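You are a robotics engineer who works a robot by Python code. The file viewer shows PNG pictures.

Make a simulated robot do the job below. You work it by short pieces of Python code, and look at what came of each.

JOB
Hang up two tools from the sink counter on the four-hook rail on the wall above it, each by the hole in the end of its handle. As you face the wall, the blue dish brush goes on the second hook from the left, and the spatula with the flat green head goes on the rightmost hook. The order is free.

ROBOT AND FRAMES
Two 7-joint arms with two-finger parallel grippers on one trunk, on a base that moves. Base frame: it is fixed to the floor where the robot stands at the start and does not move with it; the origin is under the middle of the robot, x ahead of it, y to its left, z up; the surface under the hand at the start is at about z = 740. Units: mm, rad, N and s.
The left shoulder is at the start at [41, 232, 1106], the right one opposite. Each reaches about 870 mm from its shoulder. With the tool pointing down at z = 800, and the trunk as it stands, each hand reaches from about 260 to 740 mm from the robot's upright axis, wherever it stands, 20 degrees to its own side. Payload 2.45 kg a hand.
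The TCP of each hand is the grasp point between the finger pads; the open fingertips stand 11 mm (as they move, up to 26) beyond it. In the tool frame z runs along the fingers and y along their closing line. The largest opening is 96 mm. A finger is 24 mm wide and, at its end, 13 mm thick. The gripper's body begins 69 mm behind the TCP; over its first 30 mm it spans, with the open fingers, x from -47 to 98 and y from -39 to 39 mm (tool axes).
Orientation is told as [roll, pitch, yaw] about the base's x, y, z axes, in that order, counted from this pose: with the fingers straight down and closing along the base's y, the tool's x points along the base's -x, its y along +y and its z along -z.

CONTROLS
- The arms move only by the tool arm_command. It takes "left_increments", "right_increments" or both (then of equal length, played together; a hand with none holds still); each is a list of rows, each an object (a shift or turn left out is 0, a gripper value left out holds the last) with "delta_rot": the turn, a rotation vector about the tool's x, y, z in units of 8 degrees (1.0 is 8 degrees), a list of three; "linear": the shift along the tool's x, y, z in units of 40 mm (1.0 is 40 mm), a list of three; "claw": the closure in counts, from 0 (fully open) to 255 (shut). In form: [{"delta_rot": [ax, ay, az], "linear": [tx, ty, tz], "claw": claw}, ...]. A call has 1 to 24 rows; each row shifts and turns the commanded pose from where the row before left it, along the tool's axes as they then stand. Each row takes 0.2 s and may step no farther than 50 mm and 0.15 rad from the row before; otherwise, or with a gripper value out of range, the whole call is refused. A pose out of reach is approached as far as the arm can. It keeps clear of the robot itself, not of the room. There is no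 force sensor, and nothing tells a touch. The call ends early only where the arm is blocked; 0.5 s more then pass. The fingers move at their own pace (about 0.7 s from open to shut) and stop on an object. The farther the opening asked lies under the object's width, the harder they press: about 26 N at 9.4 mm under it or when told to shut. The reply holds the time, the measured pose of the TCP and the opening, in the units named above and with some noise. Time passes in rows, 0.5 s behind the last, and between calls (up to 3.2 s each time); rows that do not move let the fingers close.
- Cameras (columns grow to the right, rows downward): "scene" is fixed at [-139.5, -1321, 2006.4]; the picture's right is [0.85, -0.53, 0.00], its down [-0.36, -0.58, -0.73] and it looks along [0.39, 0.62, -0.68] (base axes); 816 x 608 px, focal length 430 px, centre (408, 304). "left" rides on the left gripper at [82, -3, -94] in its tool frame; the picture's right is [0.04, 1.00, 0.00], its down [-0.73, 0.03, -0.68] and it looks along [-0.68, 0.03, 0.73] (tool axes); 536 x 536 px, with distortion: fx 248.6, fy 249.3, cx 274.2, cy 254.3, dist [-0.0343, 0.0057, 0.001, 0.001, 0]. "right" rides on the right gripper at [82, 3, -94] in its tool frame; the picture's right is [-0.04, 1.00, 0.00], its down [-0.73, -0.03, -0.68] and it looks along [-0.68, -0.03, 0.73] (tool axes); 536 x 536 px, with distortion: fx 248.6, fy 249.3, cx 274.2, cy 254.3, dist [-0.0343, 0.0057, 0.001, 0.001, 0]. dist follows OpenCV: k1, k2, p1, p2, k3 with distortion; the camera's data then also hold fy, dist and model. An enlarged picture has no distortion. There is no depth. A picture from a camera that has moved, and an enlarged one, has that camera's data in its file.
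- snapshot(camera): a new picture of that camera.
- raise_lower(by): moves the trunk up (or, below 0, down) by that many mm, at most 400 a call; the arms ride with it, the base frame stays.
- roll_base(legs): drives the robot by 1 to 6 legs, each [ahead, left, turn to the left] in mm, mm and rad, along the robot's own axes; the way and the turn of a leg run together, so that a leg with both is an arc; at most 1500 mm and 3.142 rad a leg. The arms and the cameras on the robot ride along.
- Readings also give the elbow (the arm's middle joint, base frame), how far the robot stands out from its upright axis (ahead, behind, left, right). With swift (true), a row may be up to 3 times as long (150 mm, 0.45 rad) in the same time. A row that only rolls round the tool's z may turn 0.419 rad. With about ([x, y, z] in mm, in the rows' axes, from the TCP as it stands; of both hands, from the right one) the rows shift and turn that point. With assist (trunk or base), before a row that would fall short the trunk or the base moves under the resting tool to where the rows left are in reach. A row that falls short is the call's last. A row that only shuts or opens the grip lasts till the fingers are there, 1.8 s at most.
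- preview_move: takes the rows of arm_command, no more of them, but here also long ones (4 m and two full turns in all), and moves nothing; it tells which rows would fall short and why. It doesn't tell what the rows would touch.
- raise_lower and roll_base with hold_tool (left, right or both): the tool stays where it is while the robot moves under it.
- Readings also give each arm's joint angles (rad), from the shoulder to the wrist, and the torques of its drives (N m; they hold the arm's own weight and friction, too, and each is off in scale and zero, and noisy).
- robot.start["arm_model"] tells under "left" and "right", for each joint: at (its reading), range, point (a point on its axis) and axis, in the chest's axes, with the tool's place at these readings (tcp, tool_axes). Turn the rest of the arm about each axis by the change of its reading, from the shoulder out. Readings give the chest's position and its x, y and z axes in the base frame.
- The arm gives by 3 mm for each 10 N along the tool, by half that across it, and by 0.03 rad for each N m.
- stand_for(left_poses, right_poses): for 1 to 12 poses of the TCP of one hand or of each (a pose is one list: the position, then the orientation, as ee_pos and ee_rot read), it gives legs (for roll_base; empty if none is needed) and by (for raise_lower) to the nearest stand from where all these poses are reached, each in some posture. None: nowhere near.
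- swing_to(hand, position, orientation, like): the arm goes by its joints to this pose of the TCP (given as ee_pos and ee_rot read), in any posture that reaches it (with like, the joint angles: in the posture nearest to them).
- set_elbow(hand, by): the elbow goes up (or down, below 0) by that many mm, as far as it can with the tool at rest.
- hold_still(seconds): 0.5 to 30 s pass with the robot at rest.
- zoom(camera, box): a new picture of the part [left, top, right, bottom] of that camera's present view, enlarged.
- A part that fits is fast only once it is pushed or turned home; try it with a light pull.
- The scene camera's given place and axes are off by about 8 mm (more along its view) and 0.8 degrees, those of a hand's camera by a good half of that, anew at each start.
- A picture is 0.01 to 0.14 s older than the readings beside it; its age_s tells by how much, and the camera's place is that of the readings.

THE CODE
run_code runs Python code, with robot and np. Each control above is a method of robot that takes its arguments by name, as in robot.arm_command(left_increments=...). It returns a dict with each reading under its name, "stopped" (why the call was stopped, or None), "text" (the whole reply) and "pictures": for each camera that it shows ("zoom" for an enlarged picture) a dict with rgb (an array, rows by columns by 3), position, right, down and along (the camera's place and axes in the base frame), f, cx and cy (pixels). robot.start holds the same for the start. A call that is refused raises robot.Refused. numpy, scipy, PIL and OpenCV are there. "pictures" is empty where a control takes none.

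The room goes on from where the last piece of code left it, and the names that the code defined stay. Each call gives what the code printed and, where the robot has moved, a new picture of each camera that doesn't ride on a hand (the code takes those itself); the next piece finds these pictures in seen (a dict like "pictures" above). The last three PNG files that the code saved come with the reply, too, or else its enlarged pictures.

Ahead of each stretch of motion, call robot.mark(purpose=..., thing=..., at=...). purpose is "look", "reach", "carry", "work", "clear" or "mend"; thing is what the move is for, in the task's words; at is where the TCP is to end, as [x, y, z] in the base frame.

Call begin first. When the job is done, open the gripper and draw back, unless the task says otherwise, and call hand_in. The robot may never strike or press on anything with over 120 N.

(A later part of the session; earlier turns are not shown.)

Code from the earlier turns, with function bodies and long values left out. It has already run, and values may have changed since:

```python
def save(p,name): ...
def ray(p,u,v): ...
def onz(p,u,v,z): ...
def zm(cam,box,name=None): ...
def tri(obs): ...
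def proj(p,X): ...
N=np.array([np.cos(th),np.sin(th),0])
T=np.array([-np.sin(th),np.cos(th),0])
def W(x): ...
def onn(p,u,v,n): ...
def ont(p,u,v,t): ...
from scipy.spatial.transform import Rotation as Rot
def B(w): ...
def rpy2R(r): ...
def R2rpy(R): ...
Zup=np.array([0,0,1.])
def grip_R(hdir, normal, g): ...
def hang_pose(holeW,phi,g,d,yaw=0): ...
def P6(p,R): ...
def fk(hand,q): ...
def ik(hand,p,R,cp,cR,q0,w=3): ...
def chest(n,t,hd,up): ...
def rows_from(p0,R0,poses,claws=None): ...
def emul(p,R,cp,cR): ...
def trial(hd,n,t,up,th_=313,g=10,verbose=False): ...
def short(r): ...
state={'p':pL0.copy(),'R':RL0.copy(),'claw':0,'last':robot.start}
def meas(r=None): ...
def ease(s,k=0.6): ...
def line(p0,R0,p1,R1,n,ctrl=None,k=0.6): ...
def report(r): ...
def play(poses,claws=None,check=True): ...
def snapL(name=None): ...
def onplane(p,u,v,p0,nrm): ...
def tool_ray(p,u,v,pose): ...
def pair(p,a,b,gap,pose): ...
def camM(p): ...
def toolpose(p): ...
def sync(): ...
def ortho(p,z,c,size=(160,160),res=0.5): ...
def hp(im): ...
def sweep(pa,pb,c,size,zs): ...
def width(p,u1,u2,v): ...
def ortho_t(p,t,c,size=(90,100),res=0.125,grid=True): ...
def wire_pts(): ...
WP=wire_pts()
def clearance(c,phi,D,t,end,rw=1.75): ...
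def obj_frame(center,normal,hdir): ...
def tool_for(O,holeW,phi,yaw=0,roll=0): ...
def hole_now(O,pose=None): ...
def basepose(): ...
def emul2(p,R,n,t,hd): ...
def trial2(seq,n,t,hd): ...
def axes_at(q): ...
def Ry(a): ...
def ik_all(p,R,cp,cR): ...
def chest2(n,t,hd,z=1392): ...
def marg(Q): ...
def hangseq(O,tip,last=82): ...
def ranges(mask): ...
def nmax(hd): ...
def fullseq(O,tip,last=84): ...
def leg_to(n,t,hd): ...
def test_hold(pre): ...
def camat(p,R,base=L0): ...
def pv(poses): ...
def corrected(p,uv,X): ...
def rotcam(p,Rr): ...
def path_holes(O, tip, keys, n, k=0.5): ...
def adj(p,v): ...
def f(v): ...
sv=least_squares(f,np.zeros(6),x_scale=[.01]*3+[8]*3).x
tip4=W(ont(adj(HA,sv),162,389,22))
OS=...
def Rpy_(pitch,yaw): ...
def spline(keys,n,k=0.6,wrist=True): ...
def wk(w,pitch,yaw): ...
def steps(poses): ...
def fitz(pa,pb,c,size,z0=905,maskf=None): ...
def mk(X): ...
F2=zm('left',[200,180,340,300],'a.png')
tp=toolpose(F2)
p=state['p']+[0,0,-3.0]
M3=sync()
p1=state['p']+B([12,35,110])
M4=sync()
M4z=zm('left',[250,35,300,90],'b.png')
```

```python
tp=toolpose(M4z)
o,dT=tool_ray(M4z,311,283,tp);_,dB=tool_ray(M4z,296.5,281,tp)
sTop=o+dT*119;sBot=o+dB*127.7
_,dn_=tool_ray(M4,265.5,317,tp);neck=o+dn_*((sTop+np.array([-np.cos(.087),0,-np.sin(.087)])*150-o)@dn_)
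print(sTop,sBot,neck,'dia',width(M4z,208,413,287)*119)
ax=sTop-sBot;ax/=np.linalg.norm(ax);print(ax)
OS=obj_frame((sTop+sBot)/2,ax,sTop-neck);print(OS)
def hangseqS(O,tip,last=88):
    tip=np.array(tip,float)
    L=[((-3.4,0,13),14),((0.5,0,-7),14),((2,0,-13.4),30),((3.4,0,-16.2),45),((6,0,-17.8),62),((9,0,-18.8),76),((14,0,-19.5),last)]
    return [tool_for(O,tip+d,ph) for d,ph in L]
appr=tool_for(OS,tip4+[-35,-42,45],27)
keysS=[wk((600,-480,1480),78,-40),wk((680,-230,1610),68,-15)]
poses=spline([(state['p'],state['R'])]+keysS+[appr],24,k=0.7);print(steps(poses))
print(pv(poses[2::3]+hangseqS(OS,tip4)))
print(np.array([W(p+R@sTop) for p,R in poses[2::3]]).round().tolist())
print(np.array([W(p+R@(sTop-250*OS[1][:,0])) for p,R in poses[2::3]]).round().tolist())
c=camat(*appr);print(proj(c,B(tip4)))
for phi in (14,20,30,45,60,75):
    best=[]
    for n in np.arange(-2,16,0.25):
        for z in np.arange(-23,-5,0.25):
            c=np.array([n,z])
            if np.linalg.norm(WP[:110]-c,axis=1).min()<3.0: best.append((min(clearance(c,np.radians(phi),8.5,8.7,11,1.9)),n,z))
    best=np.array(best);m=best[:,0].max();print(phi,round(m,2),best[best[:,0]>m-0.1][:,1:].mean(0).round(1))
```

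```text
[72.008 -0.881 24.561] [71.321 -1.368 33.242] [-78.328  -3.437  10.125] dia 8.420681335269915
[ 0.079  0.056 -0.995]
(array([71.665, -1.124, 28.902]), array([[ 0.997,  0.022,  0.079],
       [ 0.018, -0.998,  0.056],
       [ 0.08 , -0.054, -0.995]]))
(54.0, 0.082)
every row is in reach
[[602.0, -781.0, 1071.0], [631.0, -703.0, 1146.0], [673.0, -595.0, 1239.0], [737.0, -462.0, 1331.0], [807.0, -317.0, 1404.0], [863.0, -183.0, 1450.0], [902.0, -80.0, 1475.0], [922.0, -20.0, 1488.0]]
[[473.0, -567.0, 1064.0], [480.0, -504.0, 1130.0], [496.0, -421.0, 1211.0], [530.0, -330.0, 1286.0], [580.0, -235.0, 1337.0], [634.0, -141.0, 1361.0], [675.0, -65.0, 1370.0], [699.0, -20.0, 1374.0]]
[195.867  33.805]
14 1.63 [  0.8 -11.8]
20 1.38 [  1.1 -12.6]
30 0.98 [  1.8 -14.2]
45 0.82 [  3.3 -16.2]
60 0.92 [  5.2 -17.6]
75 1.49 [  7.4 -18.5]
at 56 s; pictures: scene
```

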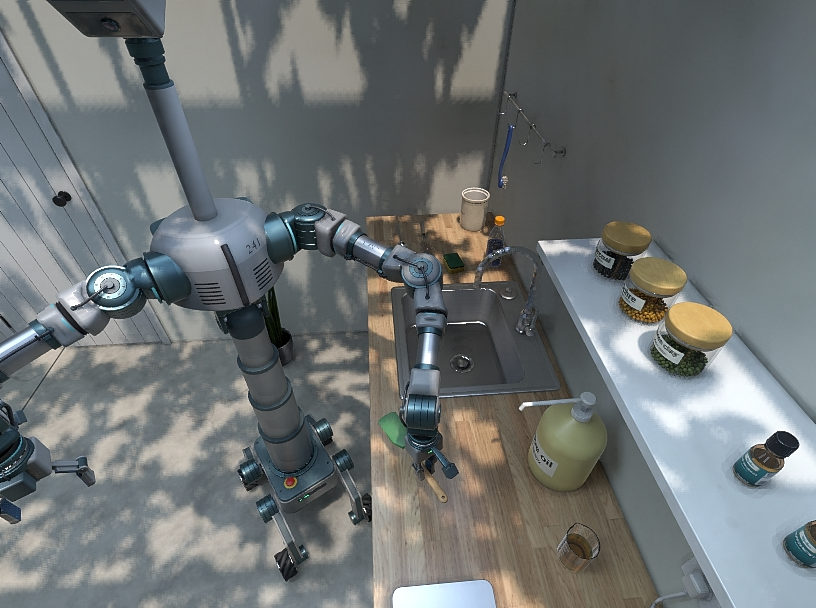

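```python
appr=tool_for(OS,tip4+[-32,-38,45],29)
keysS=[wk((580,-480,1480),78,-40),wk((645,-235,1600),68,-15)]
poses=spline([(state['p'],state['R'])]+keysS+[appr],24,k=0.45);print(steps(poses))
t_=pv(poses[2::3]+hangseqS(OS,tip4));print(t_,proj(camat(*appr),B(tip4)))
print(np.array([W(p+R@sTop) for p,R in poses[2::3]]).round().tolist())
if 'every row' in t_ and steps(poses)[0]<50:
    r=play(poses)
    M5=sync();save(M5,'a.png');print(hole_now(OS))
    H5=zm('left',[160,0,310,120],'b.png')
    S5b=zm('scene',[510,130,570,175],'c.png')
    print(proj(H5,B(tip4)),proj(adj(S5b,sv),state['p']+state['R']@sTop))
```

```text
(49.0, 0.079)
every row is in reach [203.843  44.818]
[[604.0, -765.0, 1088.0], [628.0, -683.0, 1166.0], [663.0, -578.0, 1253.0], [714.0, -451.0, 1333.0], [774.0, -314.0, 1397.0], [835.0, -191.0, 1441.0], [887.0, -91.0, 1469.0], [925.0, -16.0, 1487.0]]
stopped None | t 61.9 | W [ 847.7  -16.7 1468.6] gap 17.1 | err [-3.7  0.5  0.4] [ 0.005 -0.     0.004]
 q [1.281, 2.133, -0.744, 1.332, -1.665, 1.59, 0.272] elbowW [ 474.   46. 1460.] tq [-2.54, 9.11, 8.82, 0.4, -0.11, -0.58, -0.06] chest [-82.3, -341.8, 1393.9]
(array([ 924.6,  -15. , 1481.8]), 'phi 29.1 yaw -0.1 roll 0.2')
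[164.785 191.551] [237.663 246.887]
at 62 s; pictures: scene, a.png, b.png, c.png
```

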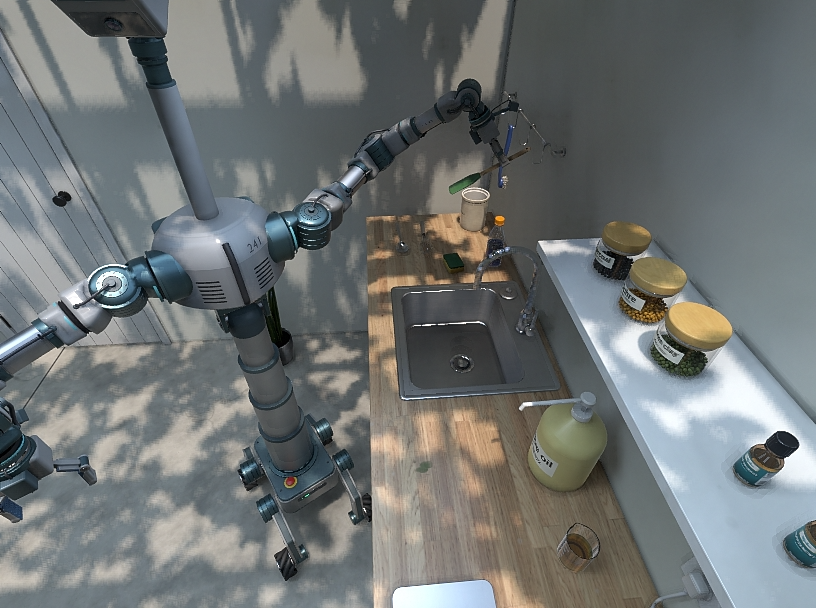

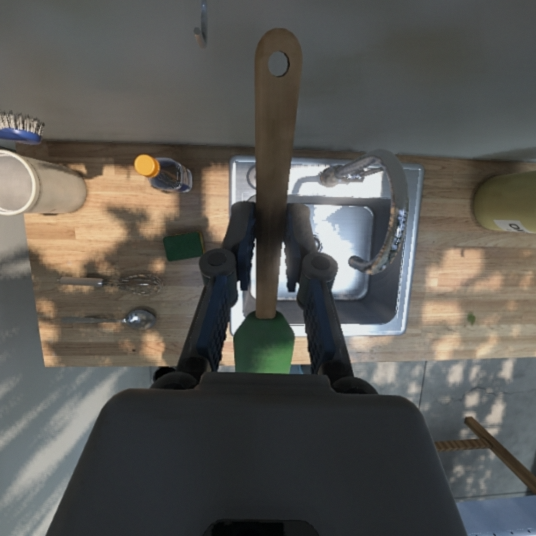

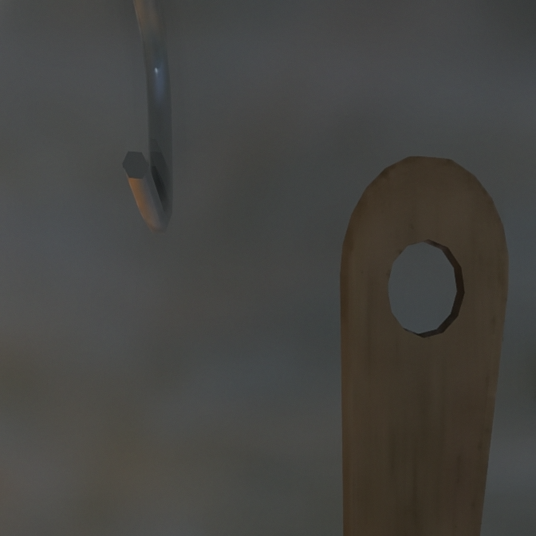

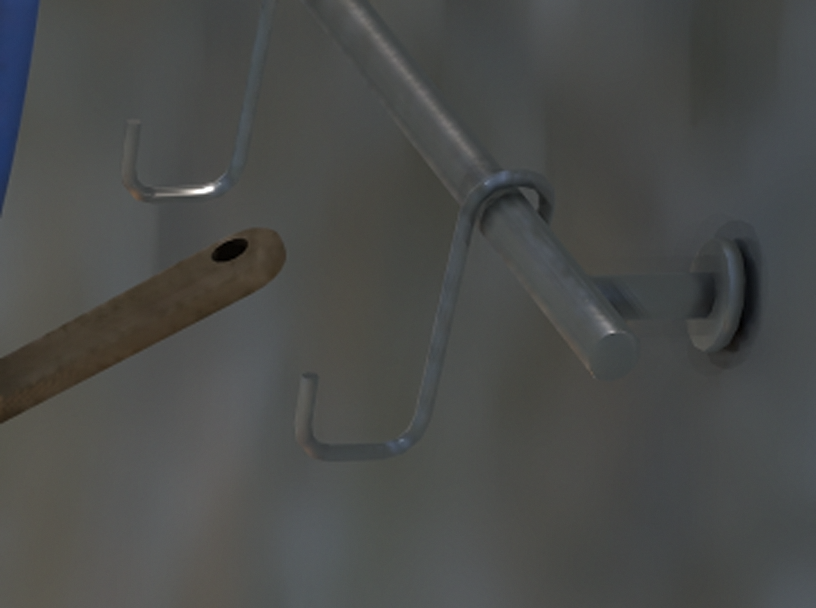

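```python
print(tool_ray(H5,426.5,289,toolpose(H5))[1],dT)
def reltip(Hc,uvH,Sc,uvHole,uvTip):
    p,R=toolpose(Hc);Sa=adj(Sc,sv)
    Rs=corrected(Sa,uvHole,p+R@sTop)
    x,e=tri([(Hc,*uvH),(rotcam(Sa,Rs),*uvTip)]);return x,e,Rs
x,e,Rs=reltip(H5,(135.5,165),S5b,(229.5,250),(309.5,376));print(W(x),e)
dl=np.array([0.7,0,-3.0]);OS2=(OS[0]+dl,OS[1])
tip4=W(x+state['R']@dl);print(tip4)
t_=pv(hangseqS(OS2,tip4));print(t_)
a=tool_for(OS2,tip4+[-2.8,0,12.5],13)
if 'every row' in t_:
    r=play(line(state['p'],state['R'],*a,8,ctrl=(state['p']+a[0])/2+[0,0,12],k=0.9))
    M6=sync();print(hole_now(OS2),hole_now(OS2)[0]-tip4)
    H6=zm('left',[235,5,325,105],'a.png')
    S6b=zm('scene',[518,138,568,175],'b.png')
    print(proj(H6,B(tip4)-state['R']@dl),proj(rotcam(adj(S6b,sv),Rs),state['p']+state['R']@sTop))
```

```text
[-0.085  0.017  0.996] [-0.084  0.018  0.996]
[ 963.166   26.606 1437.304] [0.1, 0.1]
[ 962.087   26.777 1440.185]
every row is in reach
stopped None | t 63.9 | W [ 883.6   24.  1456.6] gap 17.1 | err [ 1.1 -1.4  1. ] [-0.003 -0.005 -0.002]
 q [0.569, 1.97, -0.253, 0.564, -1.581, 1.749, -0.113] elbowW [ 542.  -40. 1515.] tq [-0.07, 29.67, 4.58, 1.73, -0.04, -0.43, 0.1] chest [-81.8, -342.3, 1393.9]
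(array([ 960.4,   25.9, 1453.1]), 'phi 12.7 yaw 0.1 roll -0.2') [-1.687 -0.877 12.915]
[239.809 333.899] [245.025 243.05 ]
at 64 s; pictures: scene, a.png, b.png
```

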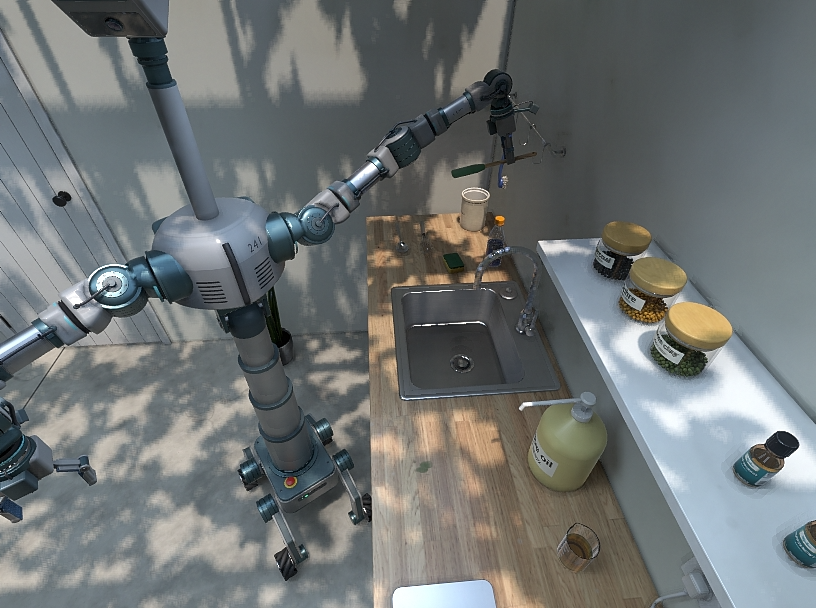

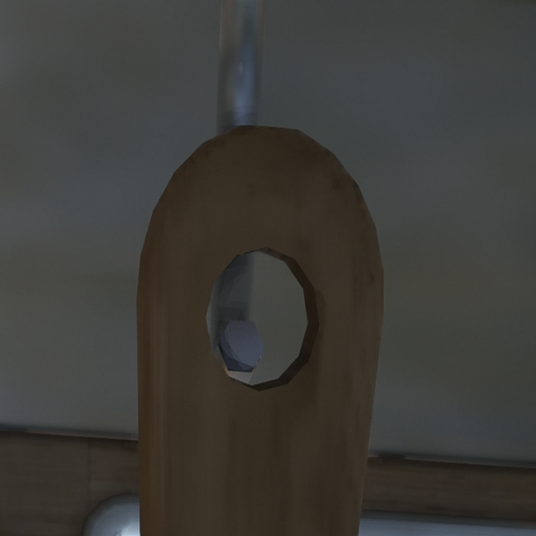

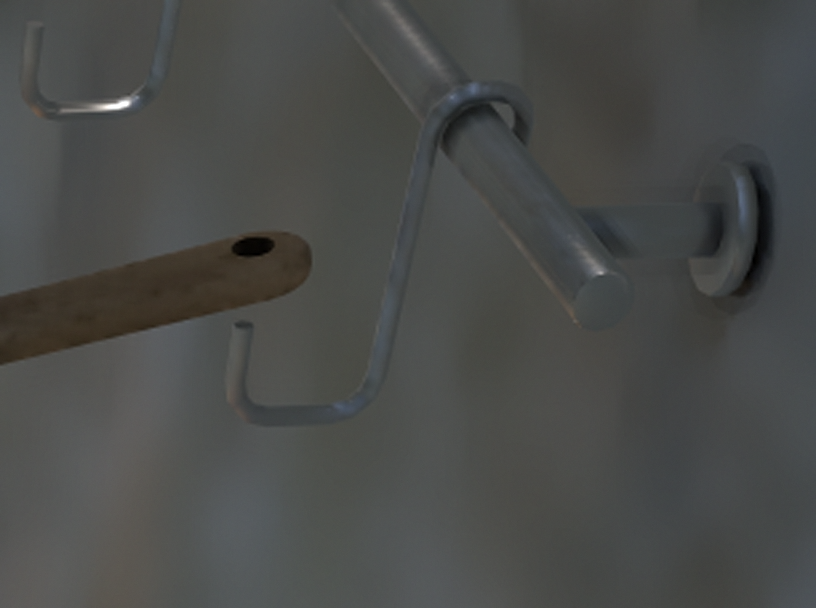

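```python
x,e,Rs=reltip(H6,(240,346),S6b,(252.5,246),(243.5,324));tip4=W(x+state['R']@dl);print(tip4,e,'rel',hole_now(OS2)[0]-tip4)
r=play(path_holes(OS2,tip4,[(-2.8,0.4,10,13),(-2.2,0.4,7,13)],3))
M7=sync();print(hole_now(OS2),hole_now(OS2)[0]-tip4)
H7s=zm('left',[235,5,325,105],'a.png')
S7b=zm('scene',[518,138,568,175],'b.png')
```

```text
[ 961.116   26.755 1441.305] [0.1, 0.1] rel [-0.716 -0.855 11.795]
stopped None | t 64.9 | W [ 881.1   23.9 1451.2] gap 17.1 | err [-1. -2. -0.] [ 0.     0.002 -0.003]
 q [0.679, 1.967, -0.321, 0.635, -1.613, 1.747, -0.08] elbowW [ 541.  -32. 1507.] tq [-1.08, 26.99, 5.33, 1.37, 0.02, -0.42, -0.06] chest [-81.7, -342.9, 1392.8]
(array([ 959.5,   25.6, 1448.2]), 'phi 13.1 yaw 0.1 roll -0.0') [-1.616 -1.155  6.895]
at 65 s; pictures: scene, a.png, b.png
```

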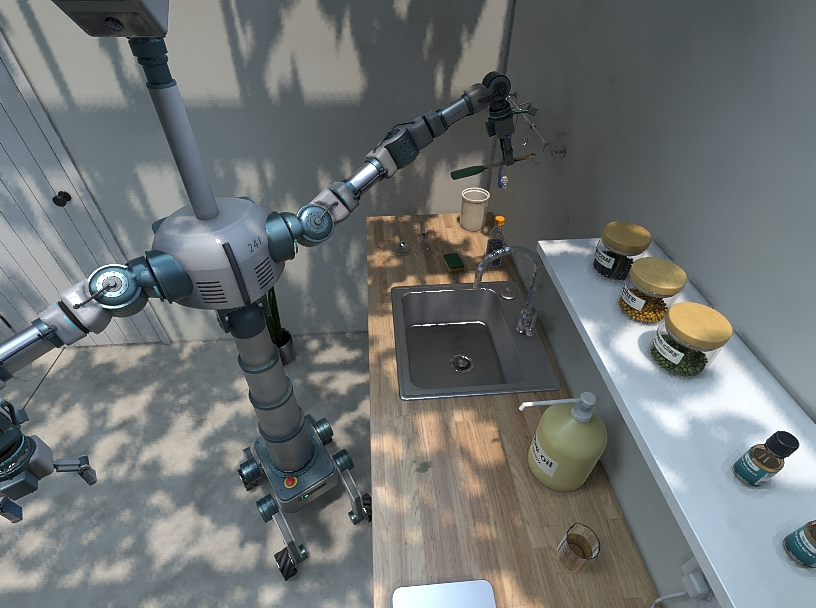

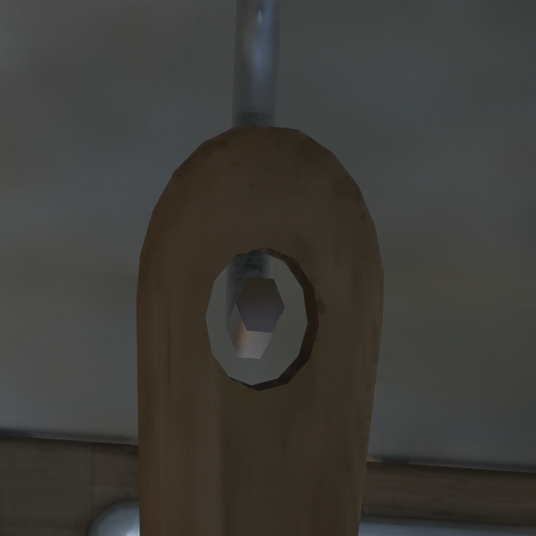

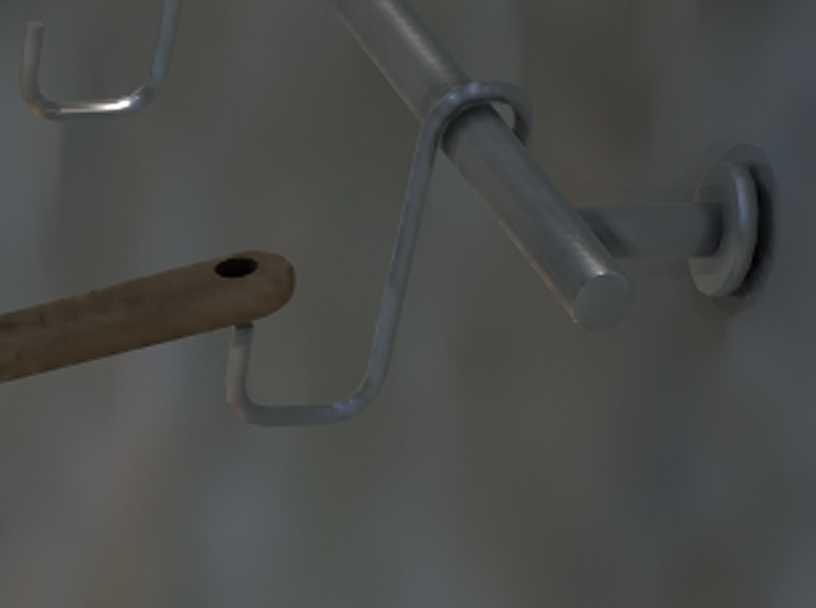

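```python
x,e,Rs=reltip(H7s,(260,304),S7b,(236,266.5),(243.5,324));tip4=W(x+state['R']@dl);print(tip4,e,'rel',hole_now(OS2)[0]-tip4)
robot.mark(purpose='carry',thing='spatula with the flat green head',at=[float(v) for v in tool_for(OS2,tip4+[14,0,-19.5],88)[0]])
r=play(path_holes(OS2,tip4,[(-1.4,0,3,13),(-0.6,0,-4,13),(0.3,0,-10,15)],7))
M8=sync();print(hole_now(OS2),hole_now(OS2)[0]-tip4)
H8s=zm('left',[235,5,325,105],'a.png')
S8b=zm('scene',[518,138,568,175],'b.png')
```

```text
[ 962.169   25.271 1440.997] [0.1, 0.1] rel [-2.669  0.329  7.203]
stopped None | t 66.7 | W [ 885.8   25.1 1431.4] gap 17.1 | err [0.1 1.2 0.1] [-0.001 -0.002  0.002]
 q [0.934, 1.934, -0.463, 0.764, -1.714, 1.733, -0.033] elbowW [ 532.  -14. 1480.] tq [-1.39, 21.45, 6.33, 1.8, 0.11, -0.3, -0.04] chest [-81.3, -343.0, 1395.6]
(array([ 961.3,   25.6, 1431.1]), 'phi 14.9 yaw -0.2 roll -0.1') [-0.869  0.329 -9.897]
at 67 s; pictures: scene, a.png, b.png
```

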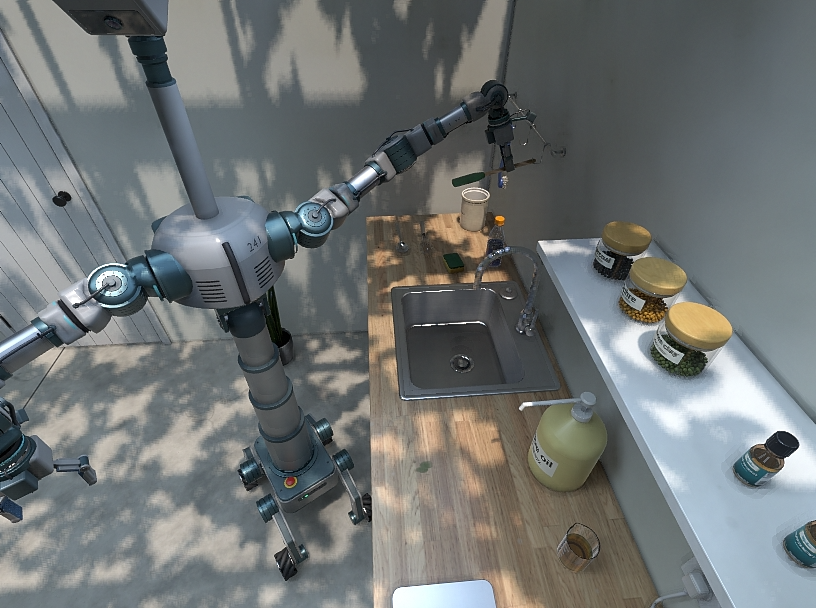

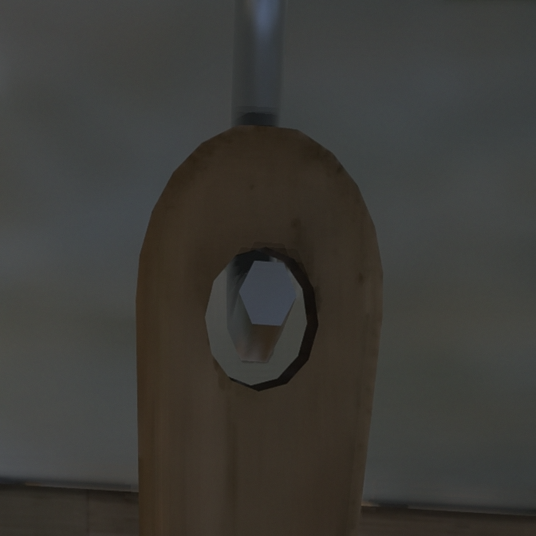

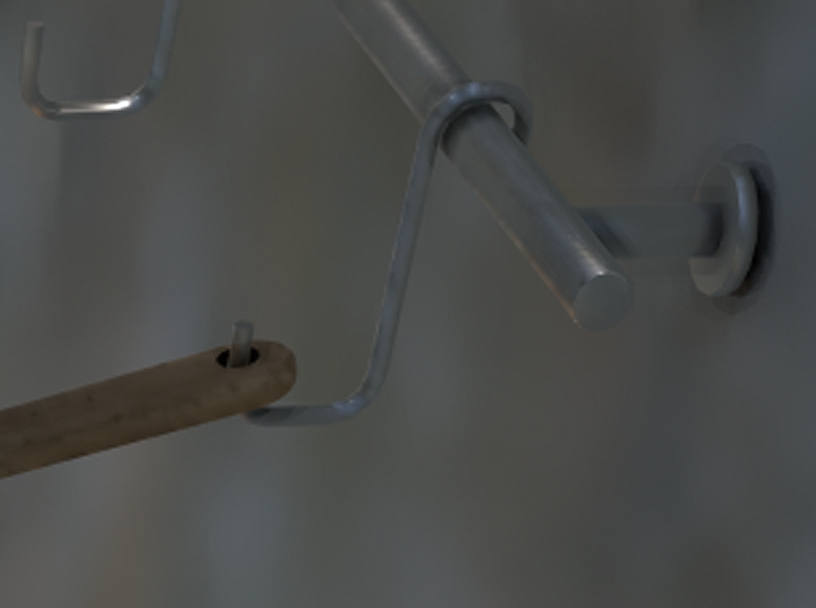

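```python
x,e,Rs=reltip(H8s,(268,292),S8b,(237.5,357),(243.5,324));tip4=W(x+state['R']@dl);print(tip4,e,'rel',hole_now(OS2)[0]-tip4)
ks=[(1.0,0,-12.4,20),(1.8,0,-14.0,30),(3.3,0,-16.0,45),(5.4,0,-17.5,60),(8.2,0,-18.5,75),(13.5,0,-19.3,88)]
poses=path_holes(OS2,tip4,ks,21,k=0.4);print(steps(poses))
r=play(poses)
M9=sync();print(hole_now(OS2),hole_now(OS2)[0]-tip4)
H9s=zm('left',[235,0,325,105],'a.png')
S9b=zm('scene',[518,138,568,175],'b.png')
S9c=zm('scene',[450,115,600,240],'c.png')
```

```text
[ 960.123   26.    1441.764] [0.1, 0.1] rel [  1.177  -0.4   -10.664]
(6.7, 0.078)
stopped None | t 71.3 | W [ 951.9   25.  1351. ] gap 17.1 | err [1.  0.4 2. ] [ 0.001 -0.001  0.004]
 q [2.182, 2.334, -1.689, 1.457, -2.33, 0.236, 0.302] elbowW [ 435.   48. 1273.] tq [-3.09, -17.43, 9.79, 4.8, -0.24, -1.17, 0.02] chest [-81.7, -342.7, 1396.8]
(array([ 974.6,   27. , 1423.3]), 'phi 88.0 yaw -0.1 roll 0.1') [ 14.477   1.    -18.464]
at 71 s; pictures: scene, a.png, b.png, c.png
```

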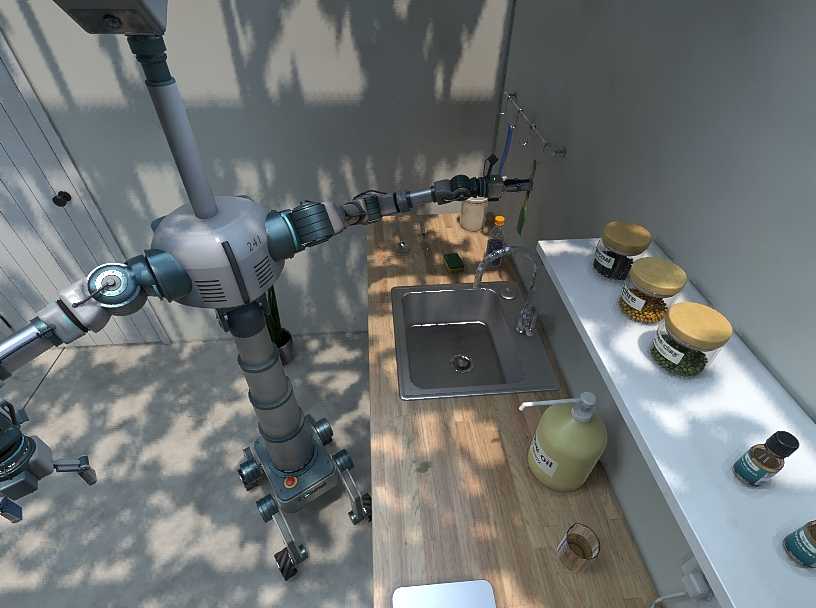

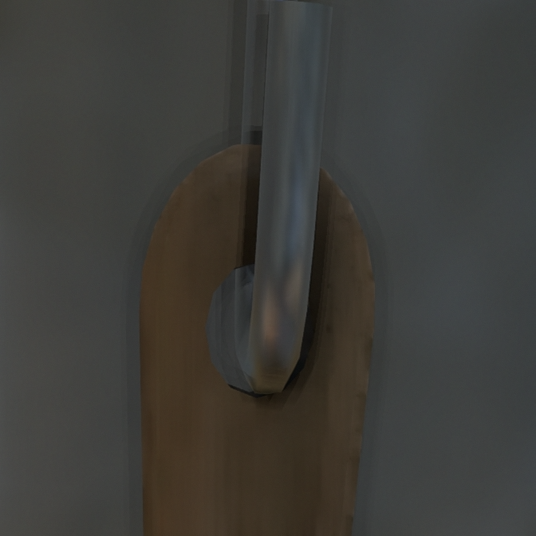

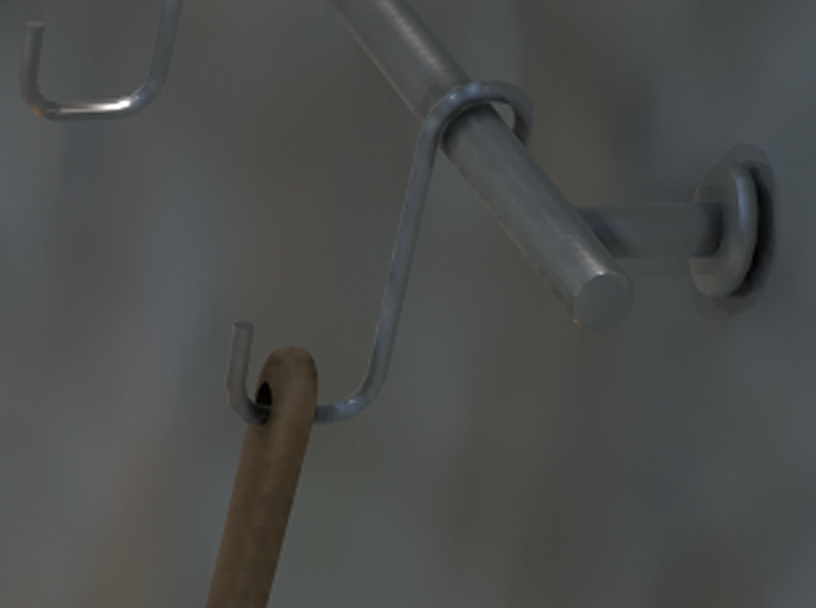

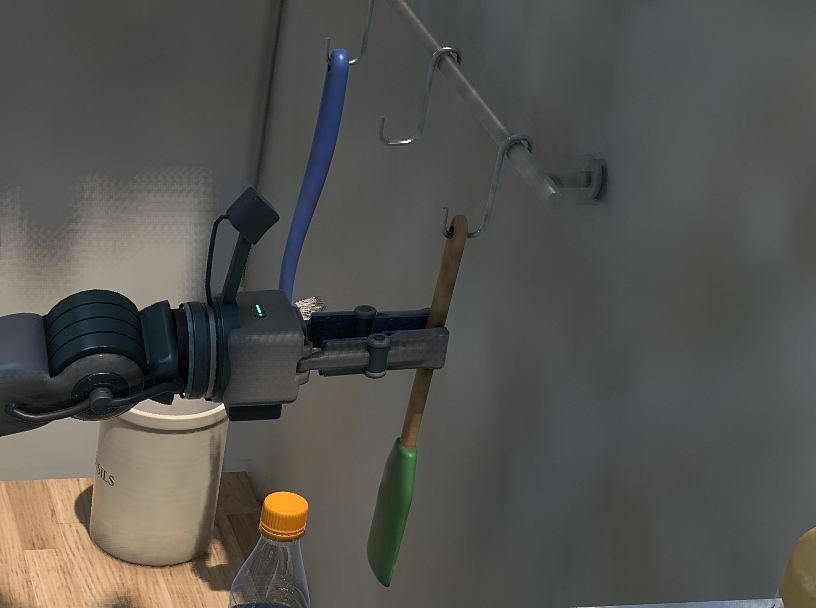

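```python
p0,R0_=state['p']+[0,0,-4.0],state['R'].copy()
p1=p0-N*140-T*15+Zup*14
R1=Rot.from_rotvec(T*np.radians(16)).as_matrix()@R0_
poses=[(p0,R0_),(p0,R0_),(p0,R0_),(p0,R0_)]+line(p0,R0_,p1,R1,8)
claws=[255,255,170,110]+[80,50,20,0,0,0,0,0]
print(pv(poses))
robot.mark(purpose='clear',thing='spatula with the flat green head',at=[float(v) for v in p1])
r=play(poses,claws)
M10=sync();save(M10,'a.png')
Sx=zm('scene',[495,105,565,172],'b.png')
Sy=zm('scene',[440,85,600,280],'c.png')
```

```text
every row is in reach
stopped None | t 75.4 | W [ 812.    9. 1360.] gap 95.6 | err [ 0.  -1.8  0.1] [0.006 0.003 0.002]
 q [2.557, 2.555, -1.388, 1.986, -2.262, 1.138, 0.003] elbowW [ 400.    3. 1172.] tq [-4.17, -20.16, 5.19, 4.73, -0.01, -1.1, -0.02] chest [-83.3, -342.8, 1392.5]
at 75 s; pictures: scene, a.png, b.png, c.png
```

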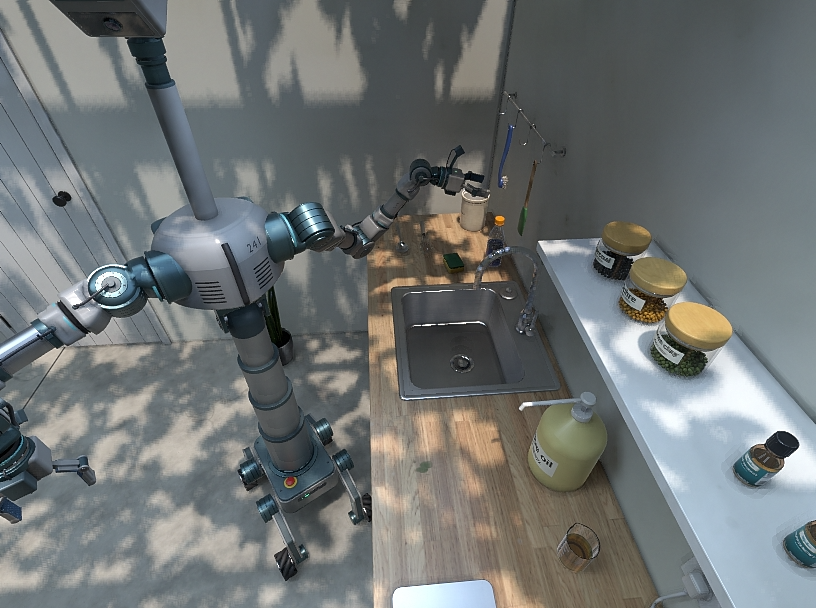

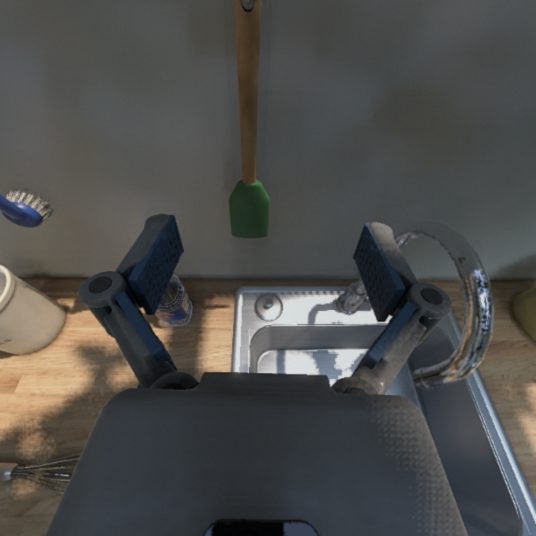

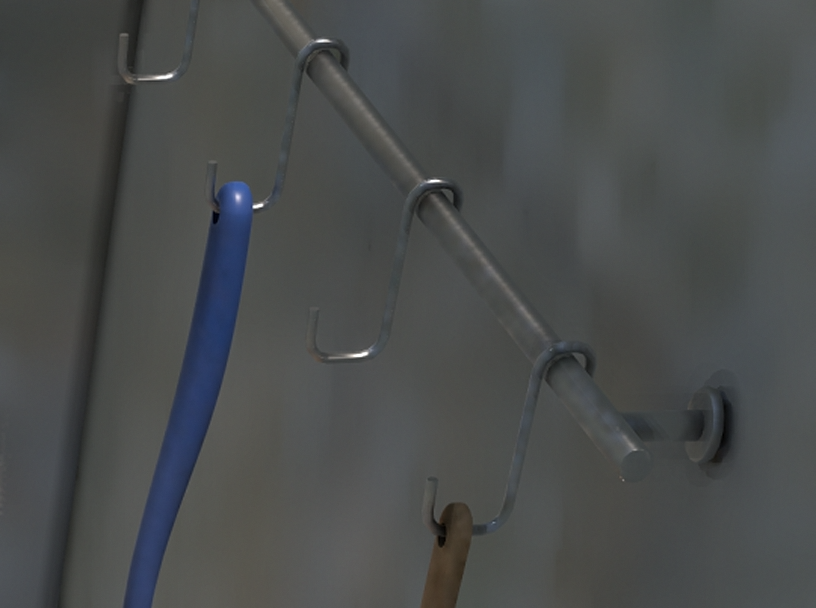

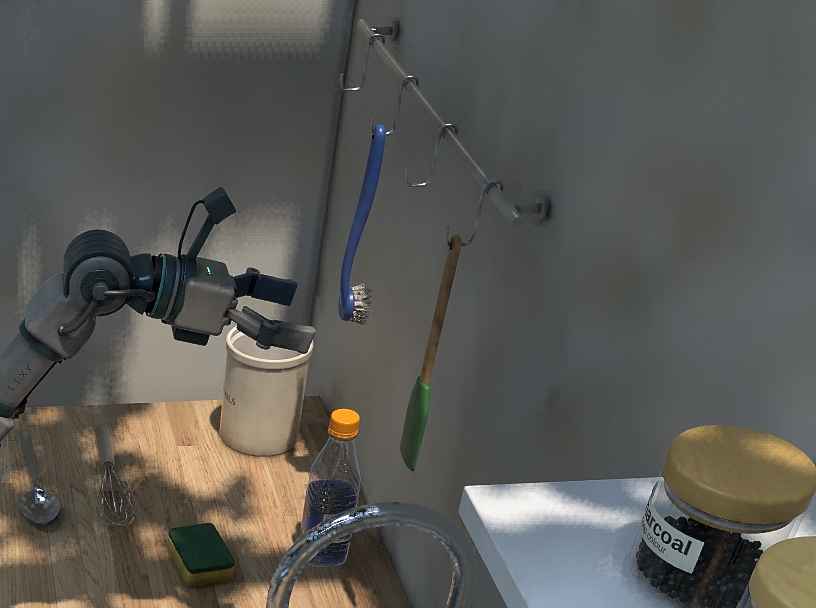

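Request:
hand_in()

```text
Handed in.
```

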